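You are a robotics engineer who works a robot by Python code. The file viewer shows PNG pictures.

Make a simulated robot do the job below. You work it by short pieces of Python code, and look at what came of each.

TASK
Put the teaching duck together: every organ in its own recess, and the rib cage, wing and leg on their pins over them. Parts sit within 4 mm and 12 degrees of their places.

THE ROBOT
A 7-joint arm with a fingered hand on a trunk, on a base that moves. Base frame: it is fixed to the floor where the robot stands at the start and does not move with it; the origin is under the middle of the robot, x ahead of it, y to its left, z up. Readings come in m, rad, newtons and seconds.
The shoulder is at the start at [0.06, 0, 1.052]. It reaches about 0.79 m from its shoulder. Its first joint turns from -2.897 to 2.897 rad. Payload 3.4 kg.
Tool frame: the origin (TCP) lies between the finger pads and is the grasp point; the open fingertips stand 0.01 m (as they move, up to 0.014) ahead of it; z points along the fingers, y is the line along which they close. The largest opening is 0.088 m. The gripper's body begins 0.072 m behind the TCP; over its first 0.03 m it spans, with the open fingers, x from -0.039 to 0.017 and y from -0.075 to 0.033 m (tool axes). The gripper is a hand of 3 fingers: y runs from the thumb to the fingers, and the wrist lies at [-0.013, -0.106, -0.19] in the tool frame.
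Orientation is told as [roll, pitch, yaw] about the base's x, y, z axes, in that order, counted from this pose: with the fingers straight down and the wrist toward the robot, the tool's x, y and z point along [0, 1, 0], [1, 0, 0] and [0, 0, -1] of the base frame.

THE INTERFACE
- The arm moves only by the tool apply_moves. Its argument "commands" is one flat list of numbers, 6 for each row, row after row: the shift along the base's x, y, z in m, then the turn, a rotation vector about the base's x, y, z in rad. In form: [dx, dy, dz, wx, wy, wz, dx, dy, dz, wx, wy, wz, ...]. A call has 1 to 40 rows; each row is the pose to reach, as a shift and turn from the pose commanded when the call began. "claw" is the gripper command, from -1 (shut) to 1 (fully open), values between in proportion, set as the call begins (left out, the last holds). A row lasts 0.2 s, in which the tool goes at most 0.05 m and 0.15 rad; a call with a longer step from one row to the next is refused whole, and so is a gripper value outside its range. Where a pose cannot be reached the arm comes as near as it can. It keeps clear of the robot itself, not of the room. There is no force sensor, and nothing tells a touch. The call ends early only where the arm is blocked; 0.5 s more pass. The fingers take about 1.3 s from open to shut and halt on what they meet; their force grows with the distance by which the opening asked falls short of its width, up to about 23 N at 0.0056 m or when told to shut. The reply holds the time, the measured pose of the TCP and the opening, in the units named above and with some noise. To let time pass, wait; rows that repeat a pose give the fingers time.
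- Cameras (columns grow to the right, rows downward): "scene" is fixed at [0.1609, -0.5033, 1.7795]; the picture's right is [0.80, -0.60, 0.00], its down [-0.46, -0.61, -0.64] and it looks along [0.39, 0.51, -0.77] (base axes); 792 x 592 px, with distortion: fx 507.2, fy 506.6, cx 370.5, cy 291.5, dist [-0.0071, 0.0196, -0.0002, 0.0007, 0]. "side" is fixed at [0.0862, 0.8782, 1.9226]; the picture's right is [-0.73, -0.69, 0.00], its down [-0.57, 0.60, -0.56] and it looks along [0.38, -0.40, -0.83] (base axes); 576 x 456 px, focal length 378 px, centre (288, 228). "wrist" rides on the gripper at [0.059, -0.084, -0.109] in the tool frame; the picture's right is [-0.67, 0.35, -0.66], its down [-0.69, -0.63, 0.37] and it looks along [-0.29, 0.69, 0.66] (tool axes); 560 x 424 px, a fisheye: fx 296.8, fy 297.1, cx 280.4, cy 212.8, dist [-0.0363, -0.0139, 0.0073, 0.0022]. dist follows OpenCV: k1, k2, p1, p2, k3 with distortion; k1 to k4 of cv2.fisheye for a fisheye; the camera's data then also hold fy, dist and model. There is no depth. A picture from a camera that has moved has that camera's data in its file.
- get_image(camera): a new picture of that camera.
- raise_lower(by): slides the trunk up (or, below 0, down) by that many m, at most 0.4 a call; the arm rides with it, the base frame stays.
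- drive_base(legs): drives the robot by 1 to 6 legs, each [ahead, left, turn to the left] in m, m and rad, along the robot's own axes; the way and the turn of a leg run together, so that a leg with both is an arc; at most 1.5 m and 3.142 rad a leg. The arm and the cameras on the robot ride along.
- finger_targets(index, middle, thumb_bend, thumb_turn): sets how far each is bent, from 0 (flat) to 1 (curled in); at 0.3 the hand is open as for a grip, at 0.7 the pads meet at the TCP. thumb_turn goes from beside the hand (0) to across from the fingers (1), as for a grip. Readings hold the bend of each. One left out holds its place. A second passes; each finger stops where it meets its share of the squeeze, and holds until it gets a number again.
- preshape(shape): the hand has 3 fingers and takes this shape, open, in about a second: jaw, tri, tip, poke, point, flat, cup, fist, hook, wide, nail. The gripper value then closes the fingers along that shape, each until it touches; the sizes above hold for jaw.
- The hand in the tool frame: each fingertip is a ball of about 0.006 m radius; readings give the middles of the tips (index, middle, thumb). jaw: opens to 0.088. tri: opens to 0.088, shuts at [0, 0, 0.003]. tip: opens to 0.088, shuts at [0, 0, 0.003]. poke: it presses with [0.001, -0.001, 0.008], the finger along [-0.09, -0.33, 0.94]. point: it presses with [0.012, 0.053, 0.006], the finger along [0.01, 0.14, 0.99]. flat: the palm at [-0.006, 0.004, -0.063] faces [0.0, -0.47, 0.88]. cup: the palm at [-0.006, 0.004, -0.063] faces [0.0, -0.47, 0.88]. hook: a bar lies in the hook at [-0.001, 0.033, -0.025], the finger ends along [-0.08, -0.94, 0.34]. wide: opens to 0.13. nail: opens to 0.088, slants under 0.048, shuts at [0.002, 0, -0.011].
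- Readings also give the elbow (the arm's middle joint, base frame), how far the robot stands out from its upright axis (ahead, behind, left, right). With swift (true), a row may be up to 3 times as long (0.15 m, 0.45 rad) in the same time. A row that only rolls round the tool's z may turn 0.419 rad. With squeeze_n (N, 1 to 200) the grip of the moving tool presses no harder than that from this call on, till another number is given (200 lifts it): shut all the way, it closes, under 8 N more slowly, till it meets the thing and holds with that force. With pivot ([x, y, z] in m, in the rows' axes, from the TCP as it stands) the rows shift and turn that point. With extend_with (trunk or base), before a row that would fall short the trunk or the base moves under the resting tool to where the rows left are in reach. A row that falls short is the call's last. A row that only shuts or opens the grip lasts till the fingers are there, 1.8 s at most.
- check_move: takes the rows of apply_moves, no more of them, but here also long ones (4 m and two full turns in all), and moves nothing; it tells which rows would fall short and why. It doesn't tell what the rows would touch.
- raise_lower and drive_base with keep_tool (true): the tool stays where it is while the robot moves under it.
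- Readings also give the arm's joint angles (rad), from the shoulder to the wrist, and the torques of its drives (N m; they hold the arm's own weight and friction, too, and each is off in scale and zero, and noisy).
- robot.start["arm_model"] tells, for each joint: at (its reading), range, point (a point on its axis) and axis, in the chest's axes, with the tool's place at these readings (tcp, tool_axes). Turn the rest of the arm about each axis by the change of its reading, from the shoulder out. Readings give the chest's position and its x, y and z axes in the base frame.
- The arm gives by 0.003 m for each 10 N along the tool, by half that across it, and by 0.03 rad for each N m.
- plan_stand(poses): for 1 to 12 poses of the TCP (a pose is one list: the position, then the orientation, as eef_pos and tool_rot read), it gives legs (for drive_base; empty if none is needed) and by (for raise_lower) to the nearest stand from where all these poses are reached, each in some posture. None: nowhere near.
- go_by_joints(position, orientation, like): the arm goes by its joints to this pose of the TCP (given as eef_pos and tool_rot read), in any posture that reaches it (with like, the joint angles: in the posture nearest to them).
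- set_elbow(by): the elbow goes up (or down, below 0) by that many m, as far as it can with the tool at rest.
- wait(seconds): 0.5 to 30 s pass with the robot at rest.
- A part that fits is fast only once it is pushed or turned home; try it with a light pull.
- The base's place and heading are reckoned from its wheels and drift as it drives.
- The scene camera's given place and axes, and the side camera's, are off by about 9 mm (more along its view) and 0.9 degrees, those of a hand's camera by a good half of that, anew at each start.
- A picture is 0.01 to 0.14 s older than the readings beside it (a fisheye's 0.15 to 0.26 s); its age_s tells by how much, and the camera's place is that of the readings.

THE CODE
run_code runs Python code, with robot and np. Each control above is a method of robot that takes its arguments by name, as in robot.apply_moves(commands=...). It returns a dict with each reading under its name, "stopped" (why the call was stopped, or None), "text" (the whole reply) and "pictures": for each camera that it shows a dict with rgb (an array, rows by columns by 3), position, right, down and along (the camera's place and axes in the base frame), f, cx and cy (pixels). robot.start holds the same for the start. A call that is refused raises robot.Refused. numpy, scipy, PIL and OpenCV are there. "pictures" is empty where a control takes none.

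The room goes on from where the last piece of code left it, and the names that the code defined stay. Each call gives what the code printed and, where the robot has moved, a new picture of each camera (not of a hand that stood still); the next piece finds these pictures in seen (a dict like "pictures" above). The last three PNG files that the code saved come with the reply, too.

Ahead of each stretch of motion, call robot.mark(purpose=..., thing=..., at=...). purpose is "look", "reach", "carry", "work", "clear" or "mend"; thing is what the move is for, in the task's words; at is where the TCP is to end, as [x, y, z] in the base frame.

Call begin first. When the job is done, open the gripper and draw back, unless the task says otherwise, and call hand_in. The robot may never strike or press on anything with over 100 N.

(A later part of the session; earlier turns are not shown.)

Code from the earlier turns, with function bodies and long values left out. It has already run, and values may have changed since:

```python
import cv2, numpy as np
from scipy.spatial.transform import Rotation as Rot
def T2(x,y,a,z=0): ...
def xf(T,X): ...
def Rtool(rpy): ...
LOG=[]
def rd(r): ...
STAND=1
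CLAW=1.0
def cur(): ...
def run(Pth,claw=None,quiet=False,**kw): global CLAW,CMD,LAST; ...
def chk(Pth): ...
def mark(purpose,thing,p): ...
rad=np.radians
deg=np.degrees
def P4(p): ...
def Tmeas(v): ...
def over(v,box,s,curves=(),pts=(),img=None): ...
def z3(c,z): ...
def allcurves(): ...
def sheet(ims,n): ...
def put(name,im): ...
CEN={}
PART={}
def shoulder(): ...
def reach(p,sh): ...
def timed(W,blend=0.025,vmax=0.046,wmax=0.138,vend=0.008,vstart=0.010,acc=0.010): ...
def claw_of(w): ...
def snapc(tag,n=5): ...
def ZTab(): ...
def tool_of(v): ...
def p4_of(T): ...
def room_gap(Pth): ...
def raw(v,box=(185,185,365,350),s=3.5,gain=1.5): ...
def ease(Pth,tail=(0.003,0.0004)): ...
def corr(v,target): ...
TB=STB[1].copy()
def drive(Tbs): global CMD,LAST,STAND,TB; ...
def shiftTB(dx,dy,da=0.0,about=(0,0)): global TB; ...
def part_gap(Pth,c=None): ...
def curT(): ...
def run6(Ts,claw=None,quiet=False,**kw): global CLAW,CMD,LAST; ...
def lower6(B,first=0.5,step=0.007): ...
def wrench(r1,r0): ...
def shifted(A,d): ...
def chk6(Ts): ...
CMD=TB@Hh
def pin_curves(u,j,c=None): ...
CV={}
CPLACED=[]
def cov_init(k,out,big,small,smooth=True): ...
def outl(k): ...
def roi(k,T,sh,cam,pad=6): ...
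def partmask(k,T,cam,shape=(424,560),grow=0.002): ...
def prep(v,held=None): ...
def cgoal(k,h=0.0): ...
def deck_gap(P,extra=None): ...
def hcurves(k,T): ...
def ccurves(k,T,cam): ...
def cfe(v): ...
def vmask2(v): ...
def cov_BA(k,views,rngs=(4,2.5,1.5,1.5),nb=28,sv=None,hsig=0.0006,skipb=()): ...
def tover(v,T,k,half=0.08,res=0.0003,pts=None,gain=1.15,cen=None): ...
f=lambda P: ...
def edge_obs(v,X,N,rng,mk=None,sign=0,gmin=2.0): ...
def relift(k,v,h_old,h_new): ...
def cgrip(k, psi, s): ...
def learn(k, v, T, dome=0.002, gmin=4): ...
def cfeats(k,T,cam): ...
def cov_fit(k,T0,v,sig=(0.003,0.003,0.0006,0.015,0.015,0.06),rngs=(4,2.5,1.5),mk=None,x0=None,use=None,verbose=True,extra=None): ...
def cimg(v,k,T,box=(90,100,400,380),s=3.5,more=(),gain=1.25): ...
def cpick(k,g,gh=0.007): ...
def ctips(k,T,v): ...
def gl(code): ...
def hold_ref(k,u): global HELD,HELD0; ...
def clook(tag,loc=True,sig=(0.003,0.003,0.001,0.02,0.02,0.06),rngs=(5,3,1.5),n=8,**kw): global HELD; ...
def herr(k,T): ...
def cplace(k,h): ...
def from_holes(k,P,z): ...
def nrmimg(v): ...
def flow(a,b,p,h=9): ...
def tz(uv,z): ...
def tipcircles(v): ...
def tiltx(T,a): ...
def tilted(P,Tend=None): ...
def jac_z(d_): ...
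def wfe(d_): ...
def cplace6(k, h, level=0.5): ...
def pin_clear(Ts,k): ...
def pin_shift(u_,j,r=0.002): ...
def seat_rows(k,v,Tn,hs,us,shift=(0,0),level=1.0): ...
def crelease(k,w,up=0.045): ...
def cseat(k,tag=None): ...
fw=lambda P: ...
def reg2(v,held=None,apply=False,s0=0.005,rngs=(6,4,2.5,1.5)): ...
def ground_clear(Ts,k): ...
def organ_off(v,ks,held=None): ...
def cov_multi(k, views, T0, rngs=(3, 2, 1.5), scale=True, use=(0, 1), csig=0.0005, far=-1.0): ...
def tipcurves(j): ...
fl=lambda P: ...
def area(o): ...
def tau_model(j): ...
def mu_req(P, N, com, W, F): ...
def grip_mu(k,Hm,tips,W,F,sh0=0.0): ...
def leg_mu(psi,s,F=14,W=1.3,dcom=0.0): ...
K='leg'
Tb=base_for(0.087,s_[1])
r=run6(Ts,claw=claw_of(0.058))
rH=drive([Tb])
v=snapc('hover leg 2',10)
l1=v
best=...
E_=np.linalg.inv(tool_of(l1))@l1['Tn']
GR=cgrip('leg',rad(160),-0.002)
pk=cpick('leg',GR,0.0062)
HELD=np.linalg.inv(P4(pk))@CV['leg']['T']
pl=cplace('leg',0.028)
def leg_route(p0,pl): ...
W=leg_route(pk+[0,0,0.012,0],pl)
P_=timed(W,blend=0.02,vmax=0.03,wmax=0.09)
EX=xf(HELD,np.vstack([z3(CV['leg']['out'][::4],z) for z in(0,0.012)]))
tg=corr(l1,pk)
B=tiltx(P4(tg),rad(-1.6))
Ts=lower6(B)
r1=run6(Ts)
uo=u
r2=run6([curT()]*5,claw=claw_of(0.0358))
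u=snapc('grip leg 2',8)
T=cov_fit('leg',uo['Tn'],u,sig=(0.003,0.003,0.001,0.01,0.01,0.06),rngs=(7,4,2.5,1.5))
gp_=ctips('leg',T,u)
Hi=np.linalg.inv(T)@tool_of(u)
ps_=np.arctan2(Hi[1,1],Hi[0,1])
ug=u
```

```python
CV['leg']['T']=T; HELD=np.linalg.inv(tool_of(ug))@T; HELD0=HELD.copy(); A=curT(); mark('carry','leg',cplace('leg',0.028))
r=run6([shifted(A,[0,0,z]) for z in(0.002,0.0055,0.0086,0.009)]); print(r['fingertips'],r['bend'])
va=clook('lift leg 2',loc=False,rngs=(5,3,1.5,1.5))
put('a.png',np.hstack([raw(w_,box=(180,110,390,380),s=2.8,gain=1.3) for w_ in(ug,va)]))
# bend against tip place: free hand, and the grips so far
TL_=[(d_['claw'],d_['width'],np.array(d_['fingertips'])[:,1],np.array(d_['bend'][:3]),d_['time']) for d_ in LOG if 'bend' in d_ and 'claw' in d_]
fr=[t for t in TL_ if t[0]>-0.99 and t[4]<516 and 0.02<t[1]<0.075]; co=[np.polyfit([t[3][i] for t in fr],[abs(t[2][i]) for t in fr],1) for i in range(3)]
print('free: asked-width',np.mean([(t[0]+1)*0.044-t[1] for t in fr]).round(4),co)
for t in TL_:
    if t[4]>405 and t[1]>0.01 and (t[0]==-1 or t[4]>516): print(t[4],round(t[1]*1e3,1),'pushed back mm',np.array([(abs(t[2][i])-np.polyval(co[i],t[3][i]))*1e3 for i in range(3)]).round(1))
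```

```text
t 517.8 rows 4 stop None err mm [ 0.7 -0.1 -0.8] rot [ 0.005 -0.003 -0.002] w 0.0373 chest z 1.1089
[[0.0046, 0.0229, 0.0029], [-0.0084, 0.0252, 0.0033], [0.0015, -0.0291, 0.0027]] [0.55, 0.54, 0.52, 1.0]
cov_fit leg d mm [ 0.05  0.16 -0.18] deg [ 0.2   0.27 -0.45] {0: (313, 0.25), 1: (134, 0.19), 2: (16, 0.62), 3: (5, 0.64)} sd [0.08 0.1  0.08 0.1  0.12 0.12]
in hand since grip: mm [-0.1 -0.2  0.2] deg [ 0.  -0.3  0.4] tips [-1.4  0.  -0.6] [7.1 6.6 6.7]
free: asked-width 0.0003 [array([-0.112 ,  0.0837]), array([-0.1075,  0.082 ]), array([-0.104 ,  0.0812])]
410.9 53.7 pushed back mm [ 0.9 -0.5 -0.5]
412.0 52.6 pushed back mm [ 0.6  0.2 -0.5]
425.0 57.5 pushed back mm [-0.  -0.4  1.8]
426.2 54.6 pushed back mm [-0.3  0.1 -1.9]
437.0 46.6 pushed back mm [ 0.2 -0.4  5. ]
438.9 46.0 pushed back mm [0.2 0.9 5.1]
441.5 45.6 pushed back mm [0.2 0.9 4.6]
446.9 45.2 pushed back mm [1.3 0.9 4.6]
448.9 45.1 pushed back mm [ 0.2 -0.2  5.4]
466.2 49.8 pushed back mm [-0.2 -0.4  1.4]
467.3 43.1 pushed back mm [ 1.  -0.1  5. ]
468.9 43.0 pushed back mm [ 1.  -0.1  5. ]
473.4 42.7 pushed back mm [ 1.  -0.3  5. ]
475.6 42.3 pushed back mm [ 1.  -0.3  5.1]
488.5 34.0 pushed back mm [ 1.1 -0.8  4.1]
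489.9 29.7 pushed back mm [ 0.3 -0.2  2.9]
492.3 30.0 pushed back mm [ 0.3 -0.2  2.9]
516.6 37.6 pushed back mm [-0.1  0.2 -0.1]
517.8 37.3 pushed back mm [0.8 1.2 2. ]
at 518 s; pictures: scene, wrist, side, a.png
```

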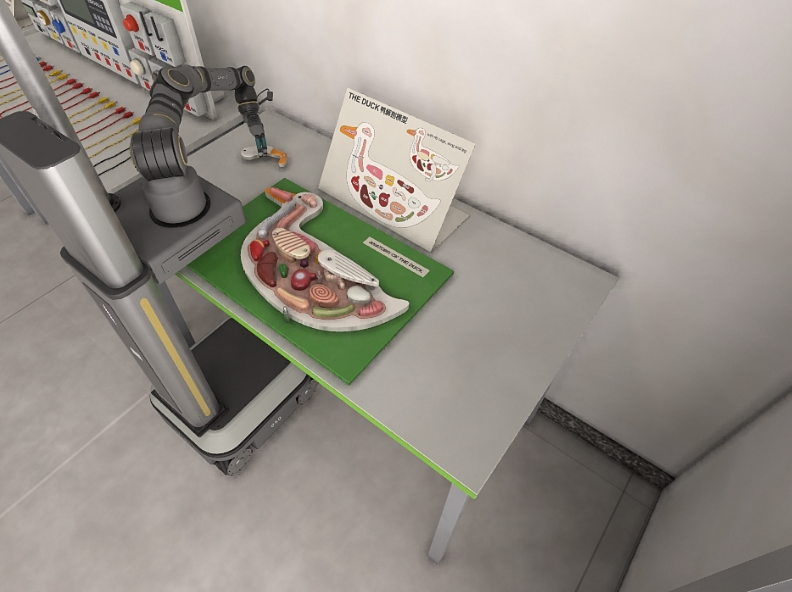

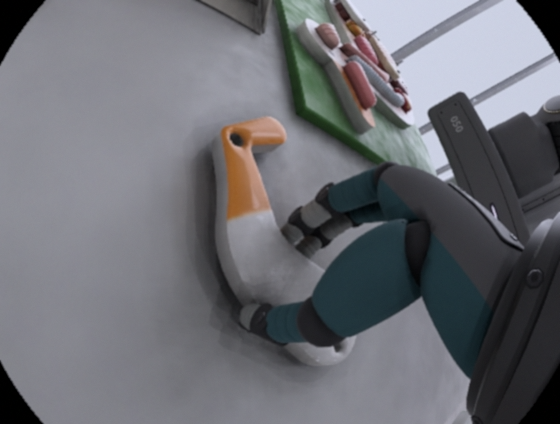

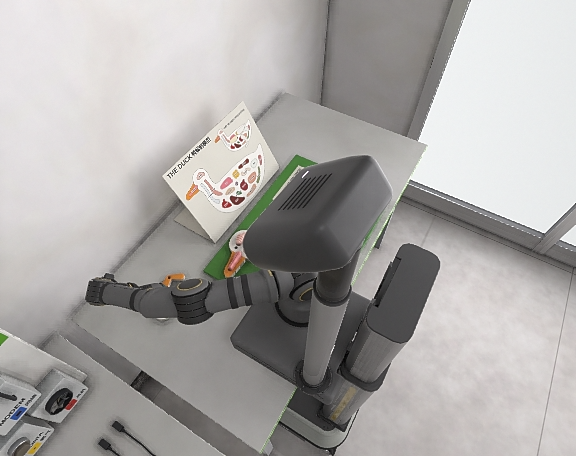

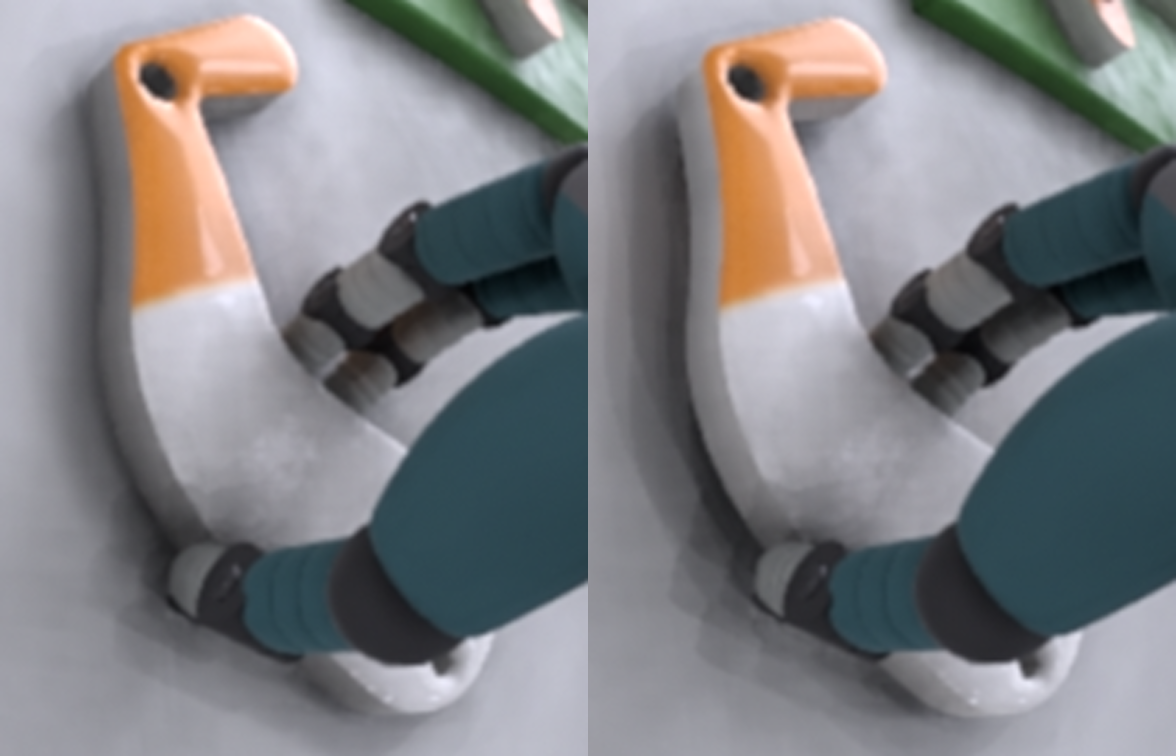

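```python
LAST=robot.finger_targets(thumb_bend=0.538); print(LAST['time'],LAST['width'],LAST['bend'],LAST['fingertips'])
vb=clook('firm leg 2',loc=False,rngs=(4,2.5,1.5,1.5)); HELD0=HELD.copy()
assert abs(vb['tips'][2,1])>0.02 and ctips('leg',vb['Tn'],vb)[1].max()<8
p0=cur(); W=np.array([p0,[0.468,0.432,0.843,rad(-129)],[0.432,0.385,0.868,rad(-138)]]); W[:,3]=np.unwrap(W[:,3])
P_=ease(timed(W,blend=0.015,vmax=0.013,wmax=0.04,vstart=0.004,acc=0.002,vend=0.004),tail=(0.0004,)); Ts=tilted(P_); print(len(P_),(np.diff(P_[:,2])*1e3).round(0),ground_clear(Ts,'leg'))
r=run6(Ts); print(r['fingertips'],r['bend']); assert r['width']>0.025
vc=clook('mid leg 2',loc=False,rngs=(5,3,1.5,1.5)); put('a.png',np.hstack([raw(w_,box=(180,110,390,380),s=2.8,gain=1.3) for w_ in(vb,vc)]))
```

```text
518.7 0.0354 [0.53, 0.52, 0.53, 1.0] [[0.0048, 0.0242, 0.0034], [-0.0099, 0.0259, 0.0044], [0.0002, -0.0258, 0.0033]]
cov_fit leg d mm [-0.51 -0.31 -0.19] deg [-0.96 -1.23  1.06] {0: (306, 0.28), 1: (132, 0.22), 2: (16, 0.7)} sd [0.09 0.11 0.09 0.1  0.12 0.12]
in hand since grip: mm [0.  0.4 0.4] deg [-0.1  1.2 -0.6] tips [-0.6 -0.4 -3.4] [6.7 6.  6.4]
13 [3. 4. 5. 6. 6. 5. 5. 4. 3. 3. 2. 0.] [ 9. 13. 17. 22. 28. 34. 29. 33. 37. 41. 43. 45. 45.]
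t 521.6 rows 13 stop None err mm [0.7 0.3 0.3] rot [ 0.004 -0.005  0.001] w 0.0353 chest z 1.1089
[[0.0052, 0.0249, 0.0023], [-0.0099, 0.0259, 0.0044], [0.0006, -0.0249, 0.0028]] [0.53, 0.51, 0.54, 1.0]
cov_fit leg d mm [-1.7  -1.19 -0.49] deg [ 0.18 -0.91  0.15] {0: (284, 0.26), 1: (127, 0.24), 2: (16, 0.63)} sd [0.1  0.13 0.1  0.11 0.14 0.12]
in hand since grip: mm [-0.1  1.8  0.5] deg [ 0.8  0.5 -0.1] tips [-1.9 -2.2 -2.2] [8.4 6.8 6.8]
at 522 s; pictures: scene, wrist, side, a.png
```

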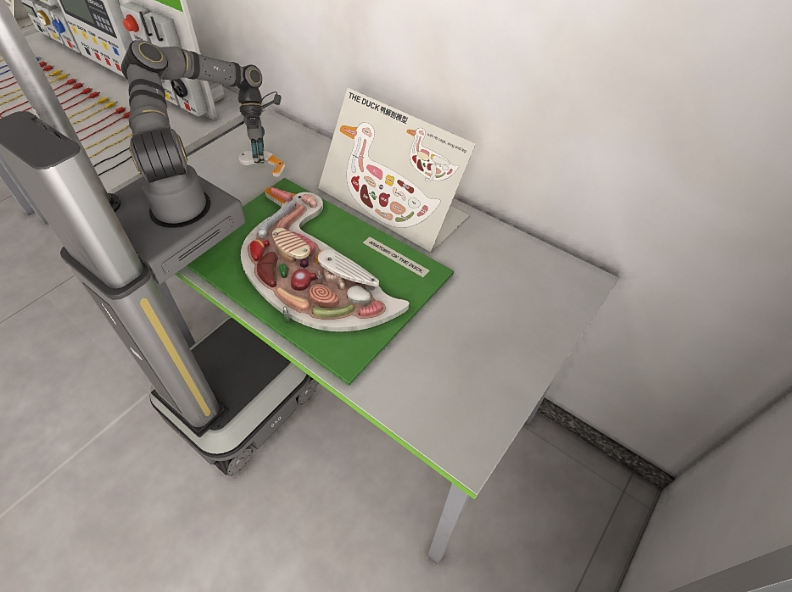

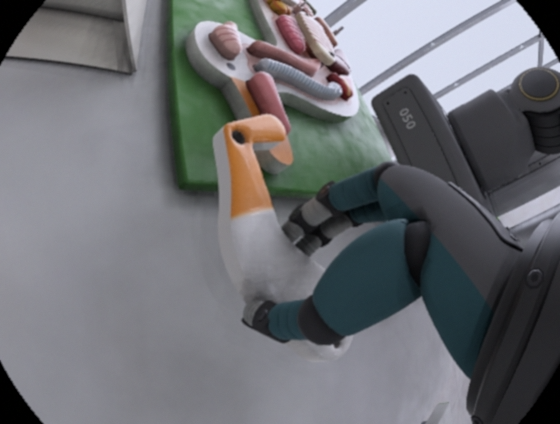

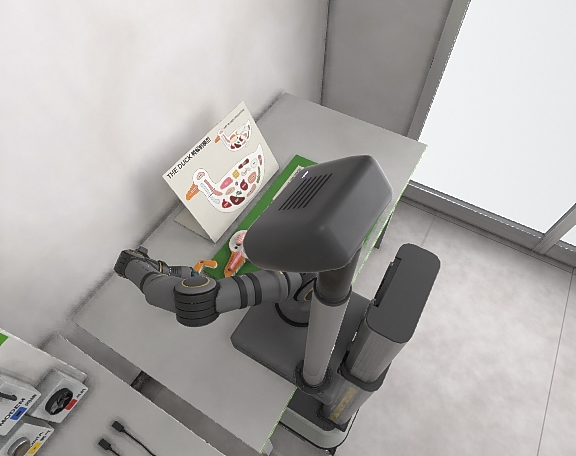

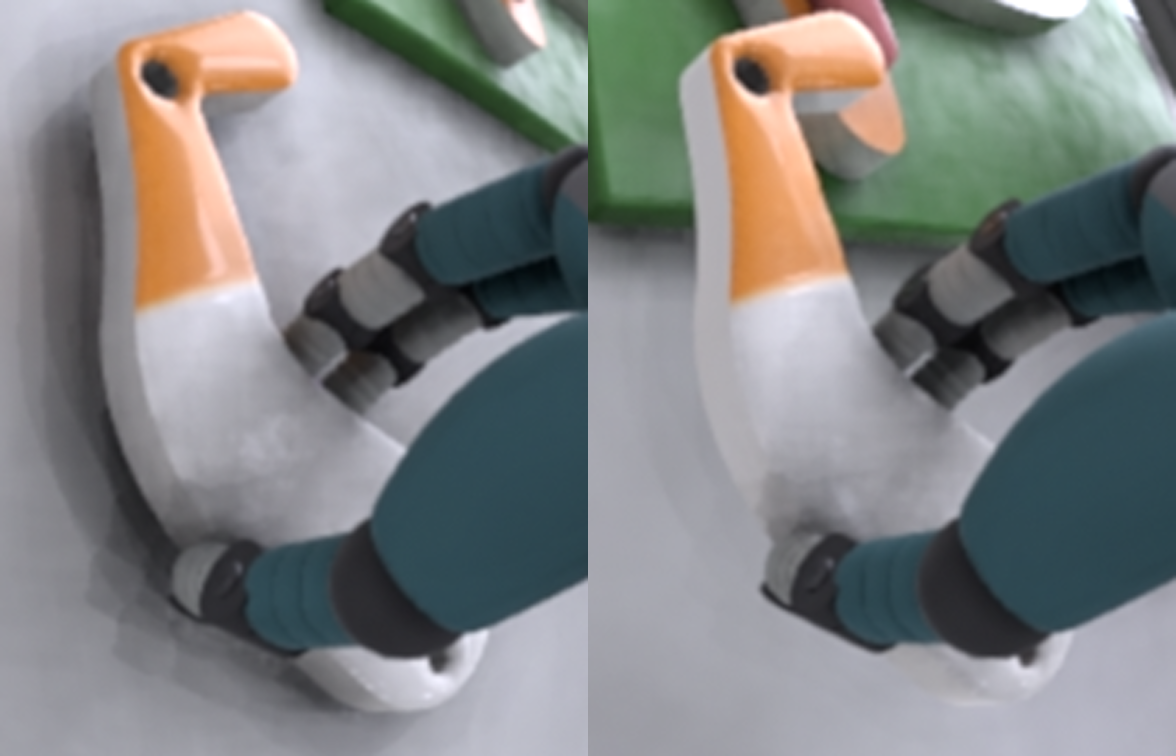

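```python
seq=[uo,ug,va,vb,vc]; pts_=[('hole',(236,138),0.0),('colour line',(250,215),-0.002),('inner edge',(277,222),-0.001),('index knuckle',(295,214),-0.008),('index joint',(326,193),-0.03),('middle knuckle',(322,238),-0.008),('thumb knuckle',(262,321),-0.008),('thumb link',(280,330),-0.02),('thumb joint',(316,324),-0.035),('thigh hole',(337,345),-0.002)]
for nm,p,z in pts_:
    p=np.array(p,float); out=[]
    for w_ in(va,vb,vc):
        d=flow(ug,w_,p,7); out.append(((tz(p+d,z)-tz(p,z))*1e3).round(1)[:2].tolist())
    print(nm.ljust(15),out)
print([ (w_['tag'],round(w_['p'].get('age_s',0),2)) for w_ in seq])
put('a.png',sheet([raw(w_,box=(225,185,345,355),s=3.6,gain=1.6) for w_ in(ug,vb,vc)],3))
```

```text
hole            [[-0.3, -0.4], [0.2, 0.8], [-0.1, 2.5]]
colour line     [[-0.1, 0.1], [-0.4, -0.2], [1.8, -2.4]]
inner edge      [[-0.2, -0.5], [-0.2, -0.0], [0.1, 1.5]]
index knuckle   [[-0.4, -0.3], [-0.4, 0.4], [-0.1, 1.4]]
index joint     [[-0.2, -0.5], [-0.2, 0.0], [-0.3, 1.2]]
middle knuckle  [[-0.1, -0.0], [0.2, -0.3], [0.3, 0.6]]
thumb knuckle   [[0.4, 0.0], [-0.1, 0.6], [0.0, 1.7]]
thumb link      [[0.4, 0.1], [-0.4, 0.5], [0.4, 1.8]]
thumb joint     [[0.2, 0.1], [0.2, 0.5], [-0.4, 0.4]]
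thigh hole      [[0.6, -0.0], [1.6, 0.3], [1.4, 1.0]]
[('open leg 2', 0.18), ('grip leg 2', 0.18), ('lift leg 2', 0.18), ('firm leg 2', 0.18), ('mid leg 2', 0.2)]
at 522 s; pictures: a.png
```

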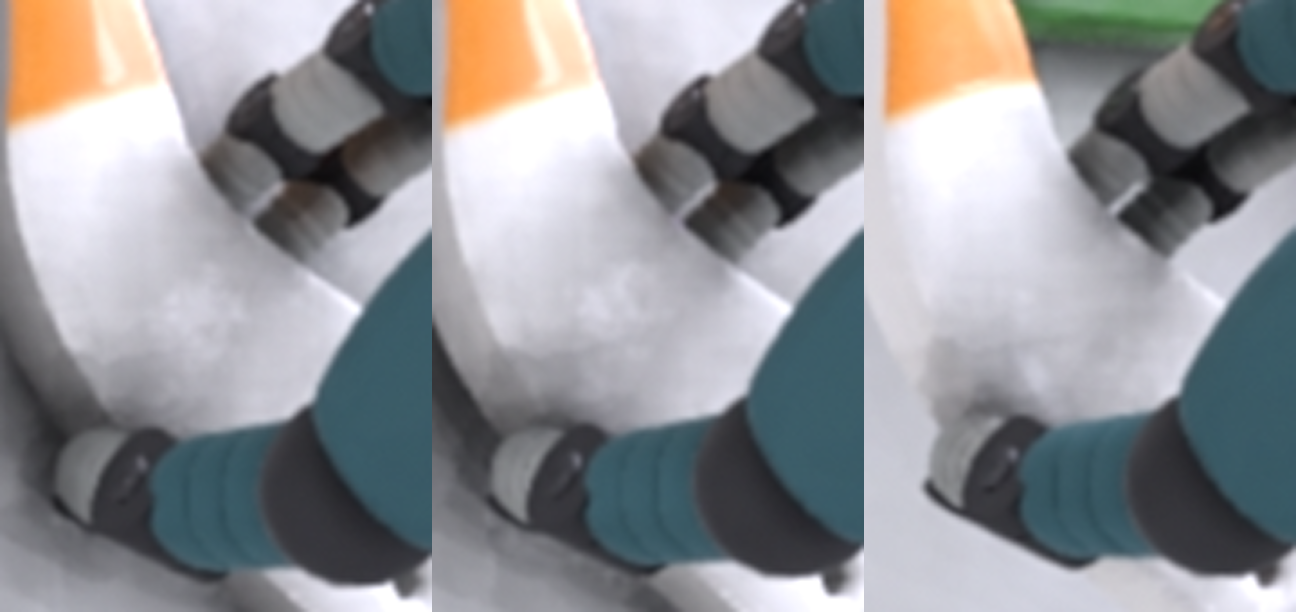

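```python
d_=reg2(vc,HELD,s0=0.003,rngs=(4,2.5,1.5)); shiftTB(0.7*d_[0],0.7*d_[1],0.5*d_[3],about=cur()[:2])
Te=cplace6('leg',0.026,level=1.0); pl=p4_of(Te); p0=cur()
W=np.array([p0,[0.42,0.345,0.879,rad(-145)],[0.385,0.21,0.891,rad(-170)],[0.295,0.035,0.897,rad(-203)],[0.21,-0.05,0.897,rad(-223)],[pl[0]+0.010,pl[1]+0.006,0.893,pl[3]],pl]); W[:,3]=np.unwrap(W[:,3])
P_=ease(timed(W,blend=0.025,vmax=0.026,wmax=0.078,vstart=0.004,acc=0.002,vend=0.005),tail=(0.0015,0.0003)); Ts=tilted(P_,Te); gc=ground_clear(Ts,'leg')
print(len(P_),room_gap(P_),'pins',pin_clear(Ts,'leg'),gc,(np.diff(P_[:,2])*1e3).round(0),deg(Rot.from_matrix(P4(pl)[:3,:3].T@Te[:3,:3]).as_rotvec())); assert gc.min()>=10 and len(P_)<=40 and room_gap(P_)[0]>0.03
rh=run6(Ts); print(rh['fingertips'],rh['bend'])
v=clook('hover leg pins 2',loc=False,sig=(0.003,0.003,0.002,0.05,0.05,0.06),rngs=(6,4,2.5,1.5)); d_=reg2(v,HELD,s0=0.004,rngs=(6,4,2.5,1.5)); v['Tn']=tool_of(v)@HELD; print(*herr('leg',v['Tn'])); vh=v
pc=sum([pin_curves(v,j) for j in ('leg1','leg2')],[])
put('a.png',cimg(v,'leg',v['Tn'],box=(130,90,420,400),s=3.2,more=pc,gain=1.1))
put('b.png',over(v,(0,0,560,424),2.2,list(allcurves())+pc))
```

```text
locate n 3 med 0.035 vs readings mm [-0.1 -0.3  0. ] mrad [-0.1  0.   0. ] sd mm [2.98 2.22 0.78]
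stand off mm [ 0.1  0.3 -0. ] mrad -0.0
35 (np.float64(0.04808494353626622), np.float64(0.12386727943317247)) pins 8.0 [45. 47. 11. 14. 16. 18. 19. 21. 21. 22. 24. 26. 27. 28. 29. 16. 17. 18. 18. 19. 19. 18. 18. 18. 18. 18. 17. 16. 16. 15. 28. 27. 26. 25. 25.] [ 2.  2.  2.  2.  2.  2.  1.  2.  2.  2.  2.  1.  1.  1.  1.  1.  1.  1.  1.  0.  0.  0. -0. -0. -1. -1. -1. -1. -1. -2. -2. -1. -0. -0.] [-1.3934 -1.6004  0.0195]
t 529.6 rows 35 stop None err mm [ 0.1 -0.  -0.4] rot [ 0.001 -0.005  0.005] w 0.0352 chest z 1.1104
[[0.0052, 0.0249, 0.0023], [-0.0099, 0.0259, 0.0044], [0.0006, -0.0249, 0.0028]] [0.53, 0.51, 0.54, 1.0]
cov_fit leg d mm [ 0.33 -0.34  0.12] deg [-0.6   0.01  0.34] {0: (296, 0.27), 1: (133, 0.19), 2: (16, 0.7)} sd [0.11 0.09 0.09 0.12 0.1  0.12]
in hand since grip: mm [-0.1  1.2  0.4] deg [ 1.3  0.8 -0.5] tips [-1.3 -1.8 -2.7] [8.4 6.8 6.4]
locate n 67 med 0.065 vs readings mm [ 2.3 -2.1 -0.7] mrad [-0.5 -0.2  4.2] sd mm [0.48 0.5  0.56]
stand off mm [-2.3  2.1  0.7] mrad -4.2
holes-pins mm [[3.1, -3.2], [2.9, -1.3]] over collar [25.2 25.5] tilt [-0.6 -0.2]
at 530 s; pictures: scene, wrist, side, a.png, b.png
```

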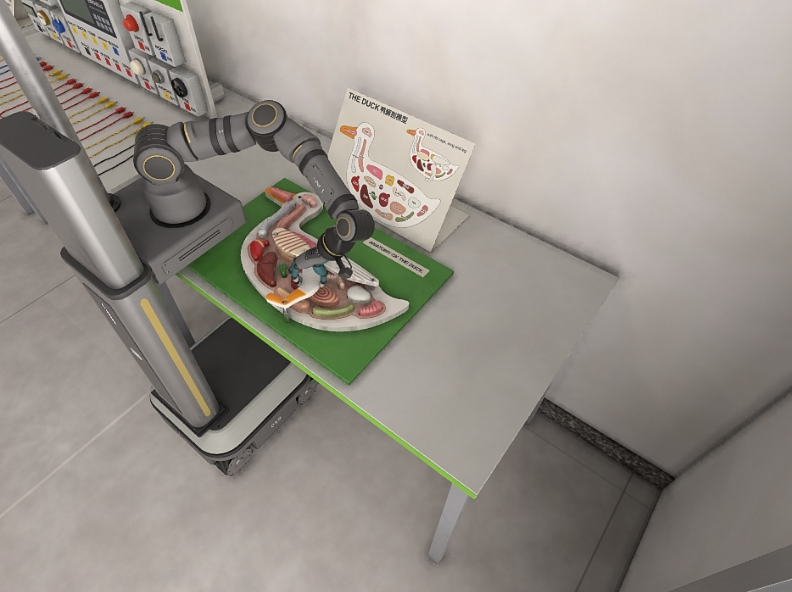

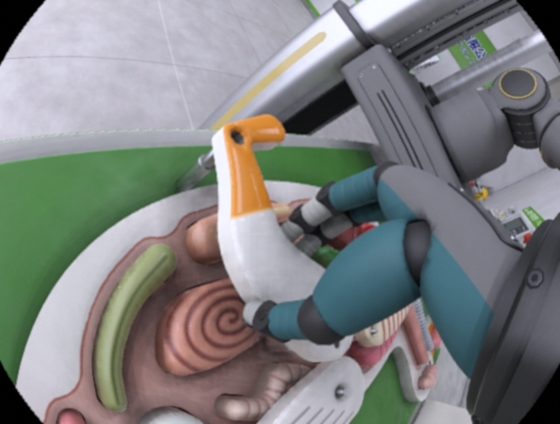

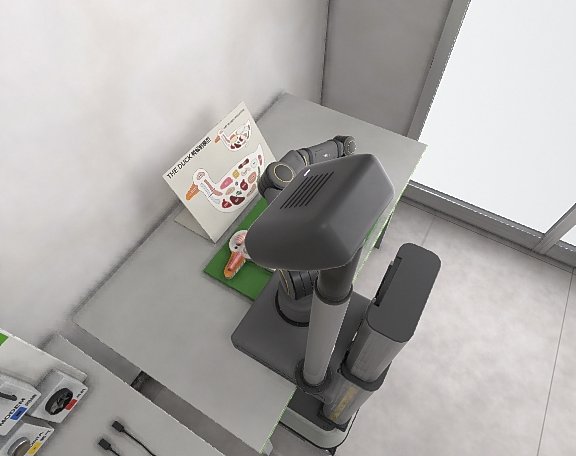

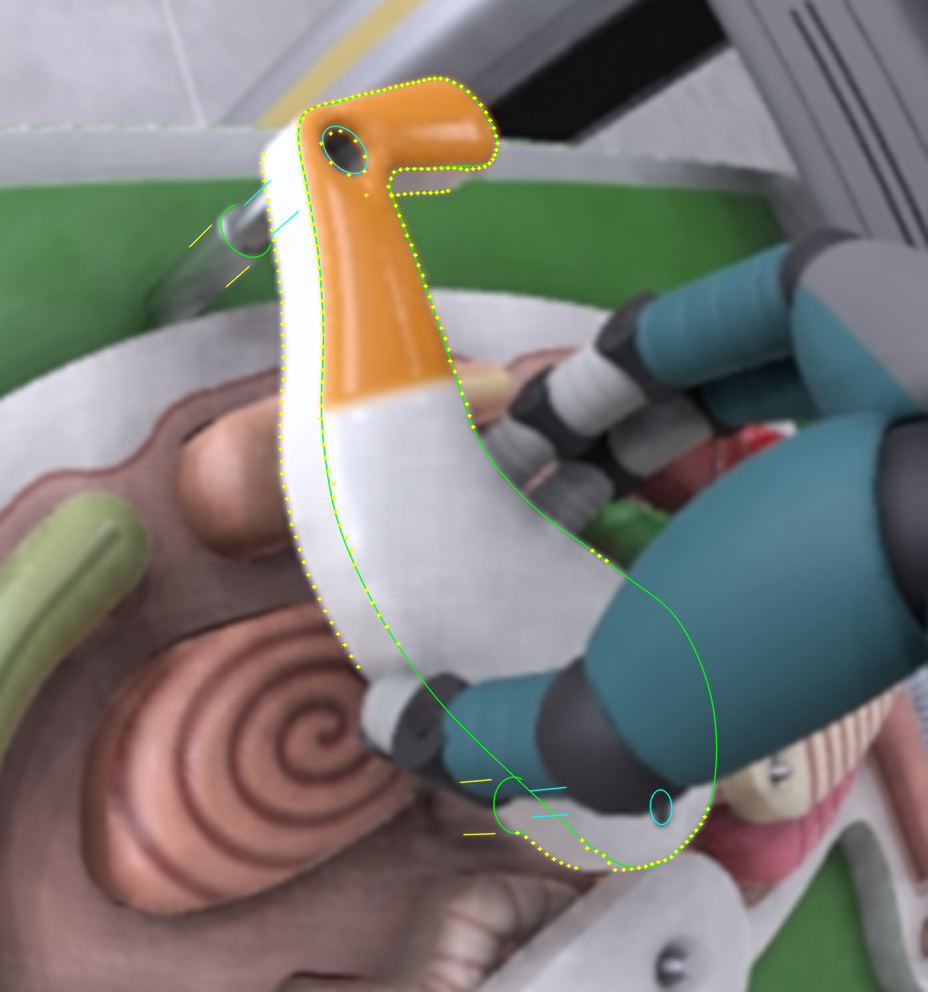

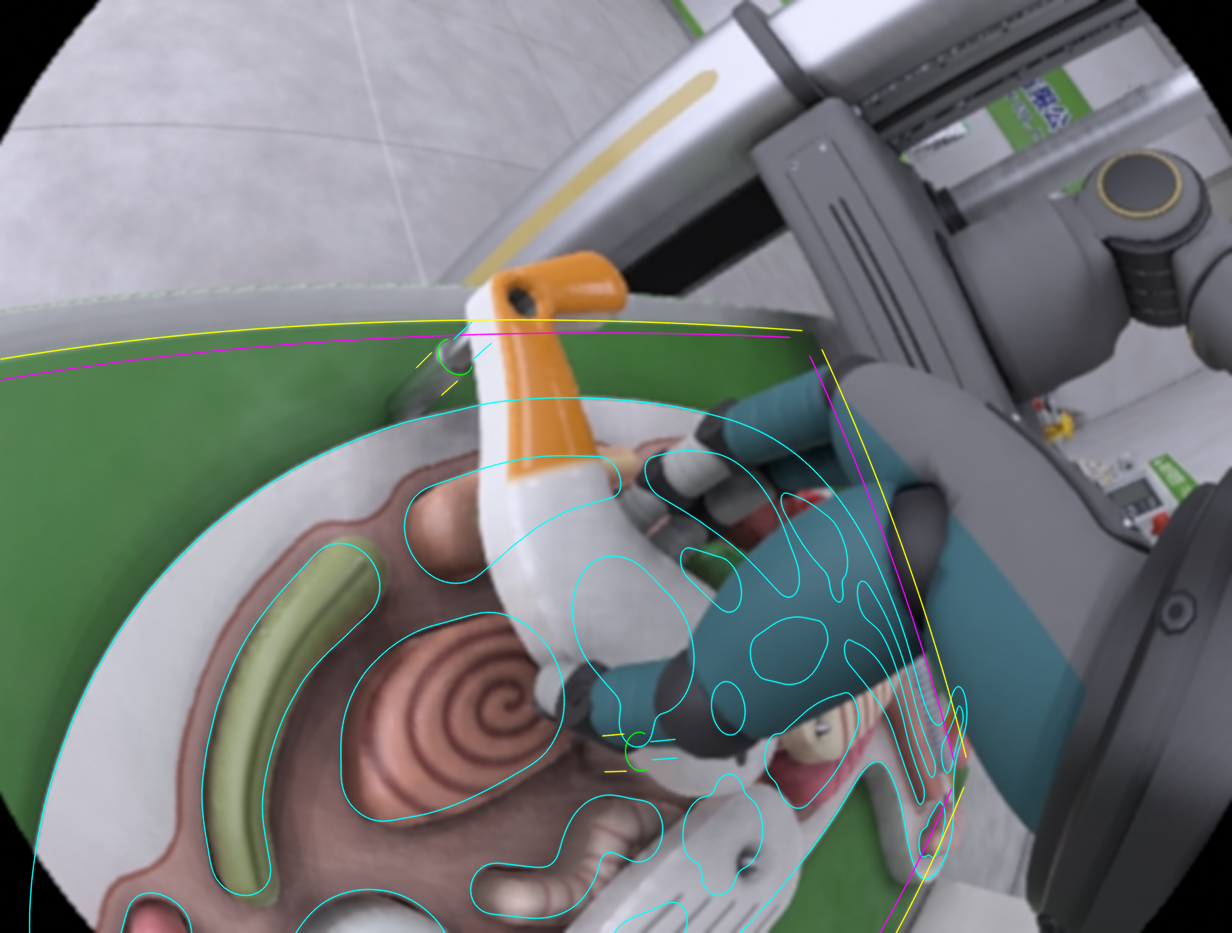

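```python
import inspect
print(cur()); print(K); print(d_ if 'd_' in globals() else None)
print(herr('leg', vh['Tn']))
```

```text
[ 0.1404 -0.0955  0.8885  2.1168]
leg
[-0.0023  0.0021  0.0007 -0.0042]
('holes-pins mm', [[3.1, -3.2], [2.9, -1.3]], 'over collar', array([25.2, 25.5]), 'tilt', array([-0.6, -0.2]))
at 530 s; pictures: none, as the robot has not moved
```

```python
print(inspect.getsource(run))
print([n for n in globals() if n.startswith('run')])
print(type(robot.check_move), robot.check_move)
try:
    print(pin_shift(vh,'leg2'))
except Exception as e: print('ps',e)
try:
    print(pin_shift(vh,'leg1'))
except Exception as e: print('ps',e)
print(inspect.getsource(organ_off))
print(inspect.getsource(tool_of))
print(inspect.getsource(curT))
print(rh['text'])
```

```text
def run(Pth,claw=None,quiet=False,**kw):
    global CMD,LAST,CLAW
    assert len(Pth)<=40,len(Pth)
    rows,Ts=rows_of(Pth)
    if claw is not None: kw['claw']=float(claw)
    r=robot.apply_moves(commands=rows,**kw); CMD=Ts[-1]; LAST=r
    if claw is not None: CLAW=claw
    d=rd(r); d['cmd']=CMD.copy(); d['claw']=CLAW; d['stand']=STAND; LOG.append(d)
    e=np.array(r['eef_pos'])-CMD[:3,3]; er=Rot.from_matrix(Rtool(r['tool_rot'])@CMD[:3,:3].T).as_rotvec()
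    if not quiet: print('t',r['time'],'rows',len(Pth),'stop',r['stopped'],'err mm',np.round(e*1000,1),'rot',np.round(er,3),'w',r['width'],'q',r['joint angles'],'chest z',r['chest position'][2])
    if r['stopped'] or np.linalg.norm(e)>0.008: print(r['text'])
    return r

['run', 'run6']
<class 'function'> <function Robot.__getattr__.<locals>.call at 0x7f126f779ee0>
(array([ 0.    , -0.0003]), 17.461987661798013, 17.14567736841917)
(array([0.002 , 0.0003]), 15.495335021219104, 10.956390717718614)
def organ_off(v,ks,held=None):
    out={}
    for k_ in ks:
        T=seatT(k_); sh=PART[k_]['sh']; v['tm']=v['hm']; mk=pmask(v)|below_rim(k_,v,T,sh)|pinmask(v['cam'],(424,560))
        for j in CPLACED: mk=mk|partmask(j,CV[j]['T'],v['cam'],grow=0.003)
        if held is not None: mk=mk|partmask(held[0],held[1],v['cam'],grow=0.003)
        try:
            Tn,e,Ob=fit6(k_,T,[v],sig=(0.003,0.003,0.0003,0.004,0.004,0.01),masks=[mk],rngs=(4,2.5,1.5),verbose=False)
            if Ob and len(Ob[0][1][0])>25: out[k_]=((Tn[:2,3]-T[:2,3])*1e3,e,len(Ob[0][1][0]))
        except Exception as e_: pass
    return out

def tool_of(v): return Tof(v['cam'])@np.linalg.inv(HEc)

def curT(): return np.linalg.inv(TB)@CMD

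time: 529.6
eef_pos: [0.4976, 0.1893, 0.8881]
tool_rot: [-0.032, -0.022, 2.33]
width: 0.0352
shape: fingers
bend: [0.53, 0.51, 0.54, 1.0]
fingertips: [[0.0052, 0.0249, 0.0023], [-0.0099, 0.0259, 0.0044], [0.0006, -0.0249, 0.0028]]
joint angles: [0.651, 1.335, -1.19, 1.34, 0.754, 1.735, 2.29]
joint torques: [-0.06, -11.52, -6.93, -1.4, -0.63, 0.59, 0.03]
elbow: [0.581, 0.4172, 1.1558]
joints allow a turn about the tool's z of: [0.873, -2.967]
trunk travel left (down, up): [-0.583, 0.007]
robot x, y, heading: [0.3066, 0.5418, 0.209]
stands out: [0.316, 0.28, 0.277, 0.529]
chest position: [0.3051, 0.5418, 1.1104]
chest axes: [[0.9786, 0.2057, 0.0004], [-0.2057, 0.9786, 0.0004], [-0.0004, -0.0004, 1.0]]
at 530 s; pictures: none, as the robot has not moved
```

```python
def run6q(Ts,claw=None,**kw):
    global CMD,LAST,CLAW
    rows=[]
    for T in Ts:
        Tb=TB@T; rows+=list(Tb[:3,3]-CMD[:3,3])+list(Rot.from_matrix(Tb[:3,:3]@CMD[:3,:3].T).as_rotvec())
    rows=[float(x) for x in rows]
    if claw is not None: kw['claw']=float(claw); CLAW=claw
    r=robot.apply_moves(commands=rows,**kw); CMD=TB@Ts[-1]; LAST=r; d=rd(r); d.update(cmd=CMD.copy(),claw=CLAW,stand=STAND); LOG.append(d)
    e=np.array(r['eef_pos'])-CMD[:3,3]; er=Rot.from_matrix(Rtool(r['tool_rot'])@CMD[:3,:3].T).as_rotvec()
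    print('t',r['time'],'rows',len(Ts),'stop',r['stopped'],'err mm',np.round(e*1000,1),'rot',np.round(er,3),'w',r['width'],'chest z',r['chest position'][2])
    return r
a_=p4_of(tool_of(vh)); shiftTB(d_[0],d_[1],d_[3],about=a_[:2])
print('e mm',((tool_of(vh)[:3,3]-curT()[:3,3])*1e3).round(1), 'meas',(p4_of(np.linalg.inv(TB)@Tmeas(vh))-a_).round(4))
Ts=seat_rows('leg',vh,vh['Tn'],hs=[0.0245,0.023,0.0215,0.020,0.017,0.012,0.007,0.003,0.002,0.002],us=[0.4,0.8,1,1,1,1,1,1,1,1])
for T in Ts: print(p4_of(T).round(4))
print(cur())
```

```text
e mm [ 0.5  0.5 -0.7] meas [-0.      0.      0.0007 -0.    ]
[ 0.1415 -0.0968  0.8877  2.115 ]
[ 0.1403 -0.0959  0.8861  2.1091]
[ 0.1397 -0.0955  0.8845  2.1061]
[ 0.1397 -0.0955  0.883   2.1061]
[ 0.1397 -0.0955  0.88    2.1061]
[ 0.1397 -0.0955  0.875   2.1061]
[ 0.1397 -0.0955  0.87    2.1061]
[ 0.1397 -0.0955  0.866   2.1061]
[ 0.1397 -0.0955  0.865   2.1061]
[ 0.1397 -0.0955  0.865   2.1061]
[ 0.1427 -0.0976  0.8885  2.121 ]
at 530 s; pictures: none, as the robot has not moved
```

```python
mark('carry','leg',Ts[-1][:3,3]); r1=run6q(Ts)
print(r1['bend'], wrench(r1,rh))
vs=clook('leg down',loc=False,use=(0,1))
print(herr('leg',vs['Tn']))
```

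```text
t 531.9 rows 10 stop None err mm [ 0.5 -0.2  0.4] rot [-0.006 -0.005  0.002] w 0.0352 chest z 1.1104
[0.53, 0.51, 0.54, 1.0] (array([-0.1, -0.7,  1.7]), array([-0.14,  0.19, -0.05, -0.05,  0.04,  0.02,  0.08]), array([-0.59, -0.4 ,  2.02, -0.06, -0.11,  0.07]))
cov_fit leg d mm [-0.04  0.06 -0.09] deg [-0.18 -0.03  0.2 ] {0: (299, 0.25), 1: (133, 0.18)} sd [0.11 0.08 0.08 0.12 0.09 0.13]
in hand since grip: mm [-0.1  1.2  0.5] deg [ 1.5  0.9 -0.7] tips [-1.4 -1.9 -2.6] [8.5 6.9 6.3]
('holes-pins mm', [[0.1, -0.4], [-0.0, -0.1]], 'over collar', array([2.5, 2.5]), 'tilt', array([-0.4, -0.1]))
at 532 s; pictures: scene, wrist, side
```

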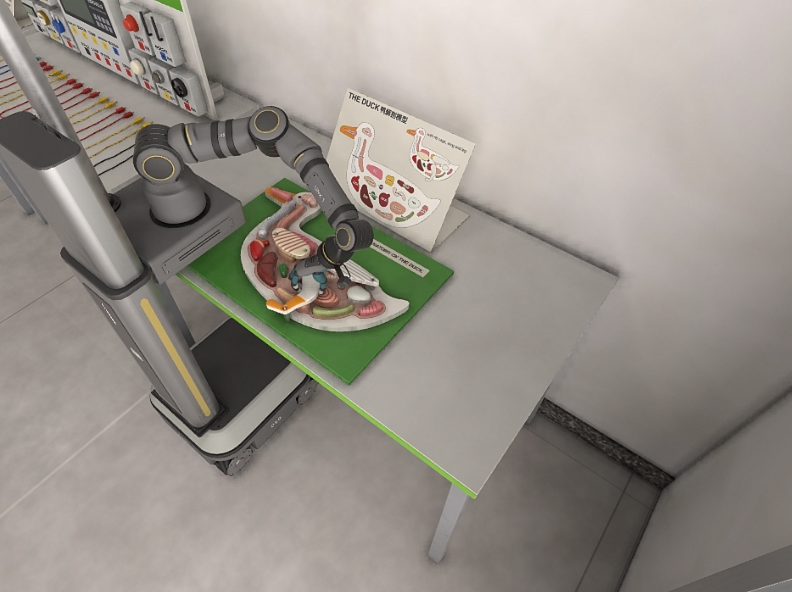

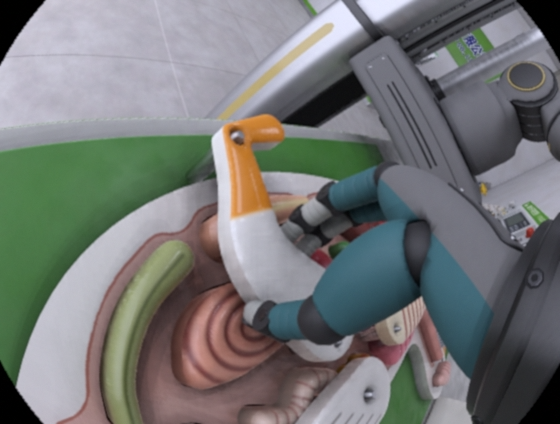

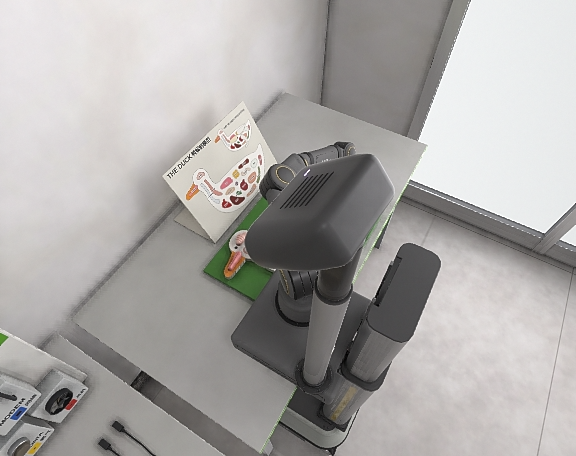

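```python
A=curT(); B=A.copy(); B[2,3]-=0.002
r2=run6q([B]); print(wrench(r2,rh)[0])
r3=crelease('leg',0.056,0.05)
CPLACED.append('leg'); K=None
vl=cseat('leg')
```

```text
t 532.4 rows 1 stop None err mm [ 0.6 -0.1 -0.3] rot [-0.003 -0.003  0.002] w 0.0352 chest z 1.1104
[-0.   0.5  1.7]
t 535.0 rows 7 stop None err mm [-0.6 -0.9  1.1] rot [-0.005 -0.002  0.001] w 0.0576 chest z 1.1084
locate n 93 med 0.090 vs readings mm [ 0.1  1.1 -2.1] mrad [-0.7  0.4  0.9] sd mm [0.46 0.49 0.5 ]
cov_fit leg d mm [ 0.45 -0.54  0.97] deg [-0.03  0.52  0.41] {0: (368, 0.27), 1: (165, 0.2)} sd [0.12 0.12 0.24 0.16 0.15 0.12]
holes-pins mm [[0.4, -1.0], [0.2, -0.1]] over collar [1.6 0.4] tilt [-0.   0.5]
at 535 s; pictures: scene, wrist, side
```

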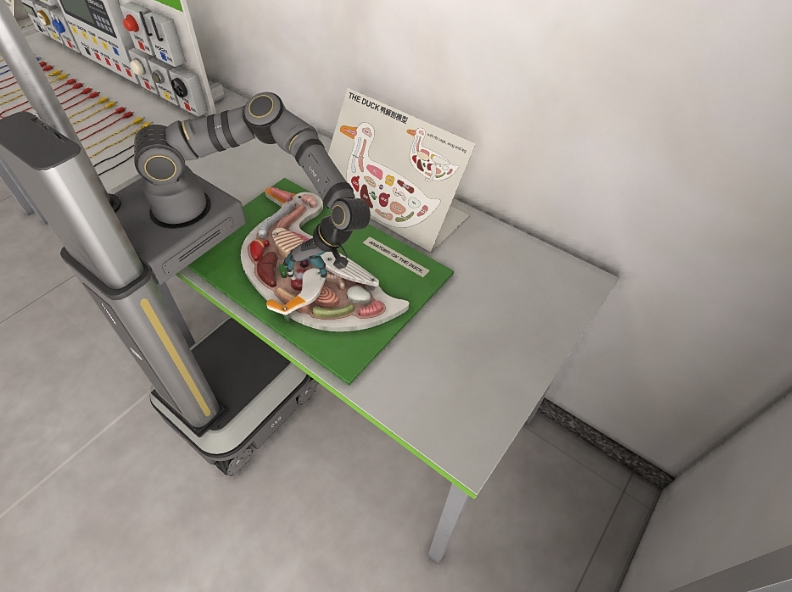

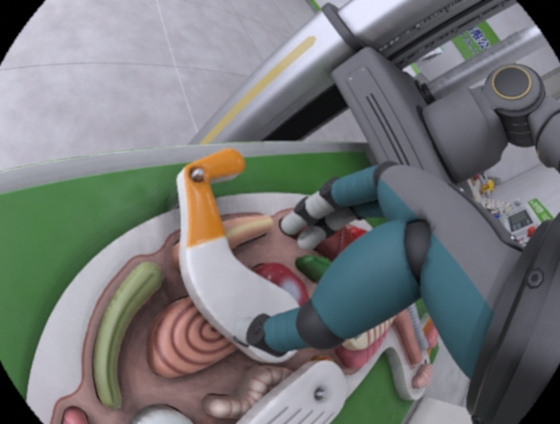

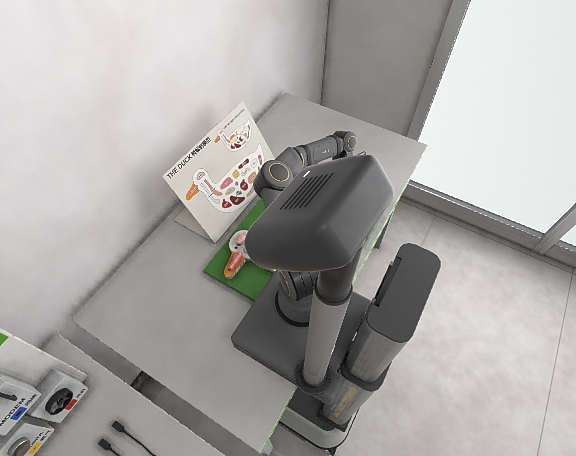

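```python
print(cur(), LAST['joint angles'], LAST['elbow'])
```

```text
[ 0.1397 -0.0955  0.913   2.1061] [0.602, 1.288, -1.25, 1.407, 0.74, 1.735, 2.285] [0.584, 0.4263, 1.1726]
at 535 s; pictures: none, as the robot has not moved
```

```python
goal=np.array([0.165,-0.10,1.06,np.radians(105)])
Pb=timed([cur(),cur()+[0,0,0.04,0],goal])
print(Pb.round(3)); print(room_gap(Pb),deck_gap(Pb)); print(chk6([P4(p) for p in Pb]))
```

```text
[[ 0.14  -0.095  0.926  2.106]
 [ 0.14  -0.096  0.946  2.098]
 [ 0.145 -0.096  0.974  2.053]
 [ 0.152 -0.098  1.006  1.971]
 [ 0.158 -0.099  1.031  1.906]
 [ 0.162 -0.1    1.049  1.86 ]
 [ 0.165 -0.1    1.06   1.833]]
(np.float64(0.321187271229458), np.float64(0.4295452218446531)) 0.232
every row is in reach
fingertips at the last pose, as now bent (base frame): [[0.5, 0.22, 1.055], [0.513, 0.226, 1.056], [0.536, 0.16, 1.057]]
at 535 s; pictures: scene, wrist, side
```

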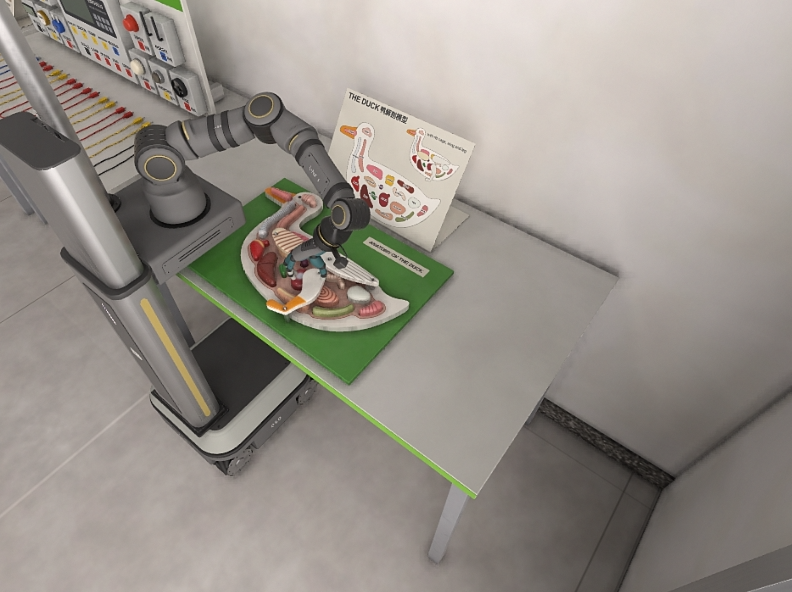

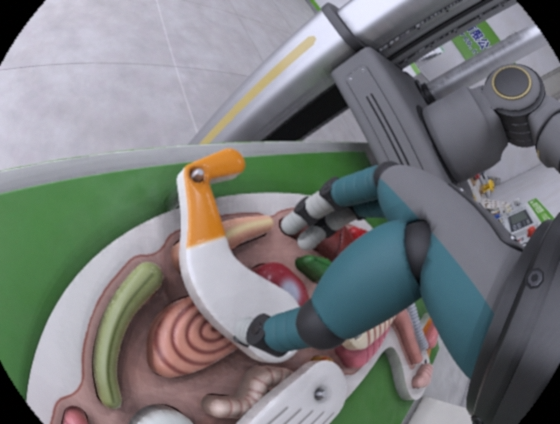

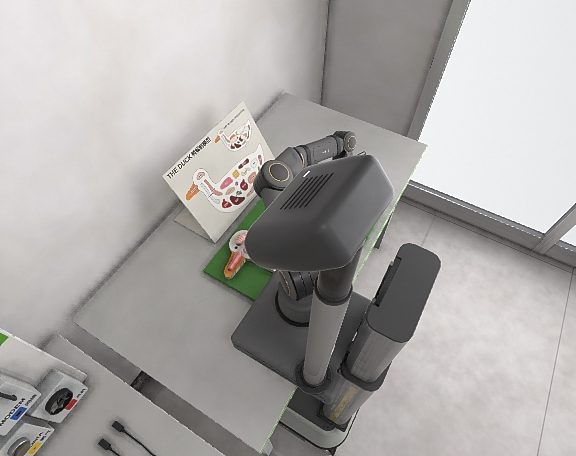

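```python
print({k_:(o[0].round(1).tolist(),o[2]) for k_,o in organ_off(vl,list(PART.keys())).items()})
mark('clear','leg',goal); rf=run(Pb,claw=1.0)
vf=snapc('final',10); d=reg2(vf)
for k_ in ['leg']:
    cov_multi(k_,[vl,vf],cgoal(k_))
```

```text
Traceback (most recent call last):
  File "code259", line 1, in <module>
    print({k_:(o[0].round(1).tolist(),o[2]) for k_,o in organ_off(vl,list(PART.keys())).items()})
                                                        ~~~~~~~~~^^^^^^^^^^^^^^^^^^^^^^
  File "code227", line 5, in organ_off
    T=seatT(k_); sh=PART[k_]['sh']; v['tm']=v['hm']; mk=pmask(v)|below_rim(k_,v,T,sh)|pinmask(v['cam'],(424,560))
  File "code28", line 19, in seatT
    def seatT(k): return T2(*CEN[k],0,G['ZD']-DEPTH)
                             ~~~^^^
KeyError: 'rib'
at 535 s; pictures: none, as the robot has not moved
```

```python
ORG=[k_ for k_ in PART if k_ in CEN]; print(len(ORG),ORG)
mark('clear','leg',goal); rf=run(Pb,claw=1.0)
vf=snapc('final',10); d=reg2(vf)
try:
    cov_multi('leg',[vl,vf],cgoal('leg'))
    print({k_:(o[0].round(1).tolist(),o[2]) for k_,o in organ_off(vl,ORG).items()})
    print({k_:(o[0].round(1).tolist(),o[2]) for k_,o in organ_off(vf,ORG).items()})
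except Exception as e:
    import traceback; traceback.print_exc()
```

```text
19 ['heart', 'oviduct', 'egg', 'provent', 'trachea', 'kidney', 'gizzard', 'ovary', 'lung', 'gullet', 'brain', 'caecum', 'duodenum', 'gall', 'cloaca', 'gut', 'tongue', 'spleen', 'liver']
t 536.9 rows 7 stop None err mm [-0.2 -0.   0.5] rot [-0.003 -0.005 -0.001] w 0.082 q [0.908, 0.791, -0.756, 1.134, 0.337, 2.014, 2.84] chest z 1.1097
locate n 161 med 0.052 vs readings mm [-0.4  1.5 -0.5] mrad [ 0.2 -1.2 -2. ] sd mm [0.7  0.72 0.56]
stand off mm [ 0.4 -1.5  0.5] mrad 2.0
leg holes-pins mm [[0.1, -0.4], [-0.0, 0.2]] over collar [1.1 0.1] tilt [0.1 0.5] scale 1.001 sd z 1.15 views [[0.1, -0.3, 0.0], [-0.1, 0.3, -0.0]] n [522, 460]
{'oviduct': ([1.1, -1.0], 28), 'trachea': ([-2.0, -1.4], 32), 'gizzard': ([0.7, -0.1], 39), 'lung': ([-0.4, -4.0], 33), 'gullet': ([-0.7, -0.7], 39), 'caecum': ([1.4, -0.6], 130), 'duodenum': ([-4.3, -1.2], 49), 'gut': ([1.8, -1.0], 52)}
{'heart': ([-2.7, -1.1], 37), 'egg': ([1.0, -0.7], 47), 'trachea': ([0.4, 0.8], 30), 'gizzard': ([0.4, 0.2], 42), 'lung': ([3.4, -6.3], 33), 'caecum': ([0.2, 0.5], 70), 'duodenum': ([-1.3, 5.4], 42), 'gut': ([-0.5, -2.9], 26), 'liver': ([-0.1, 1.0], 62)}
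at 537 s; pictures: scene, wrist, side
```

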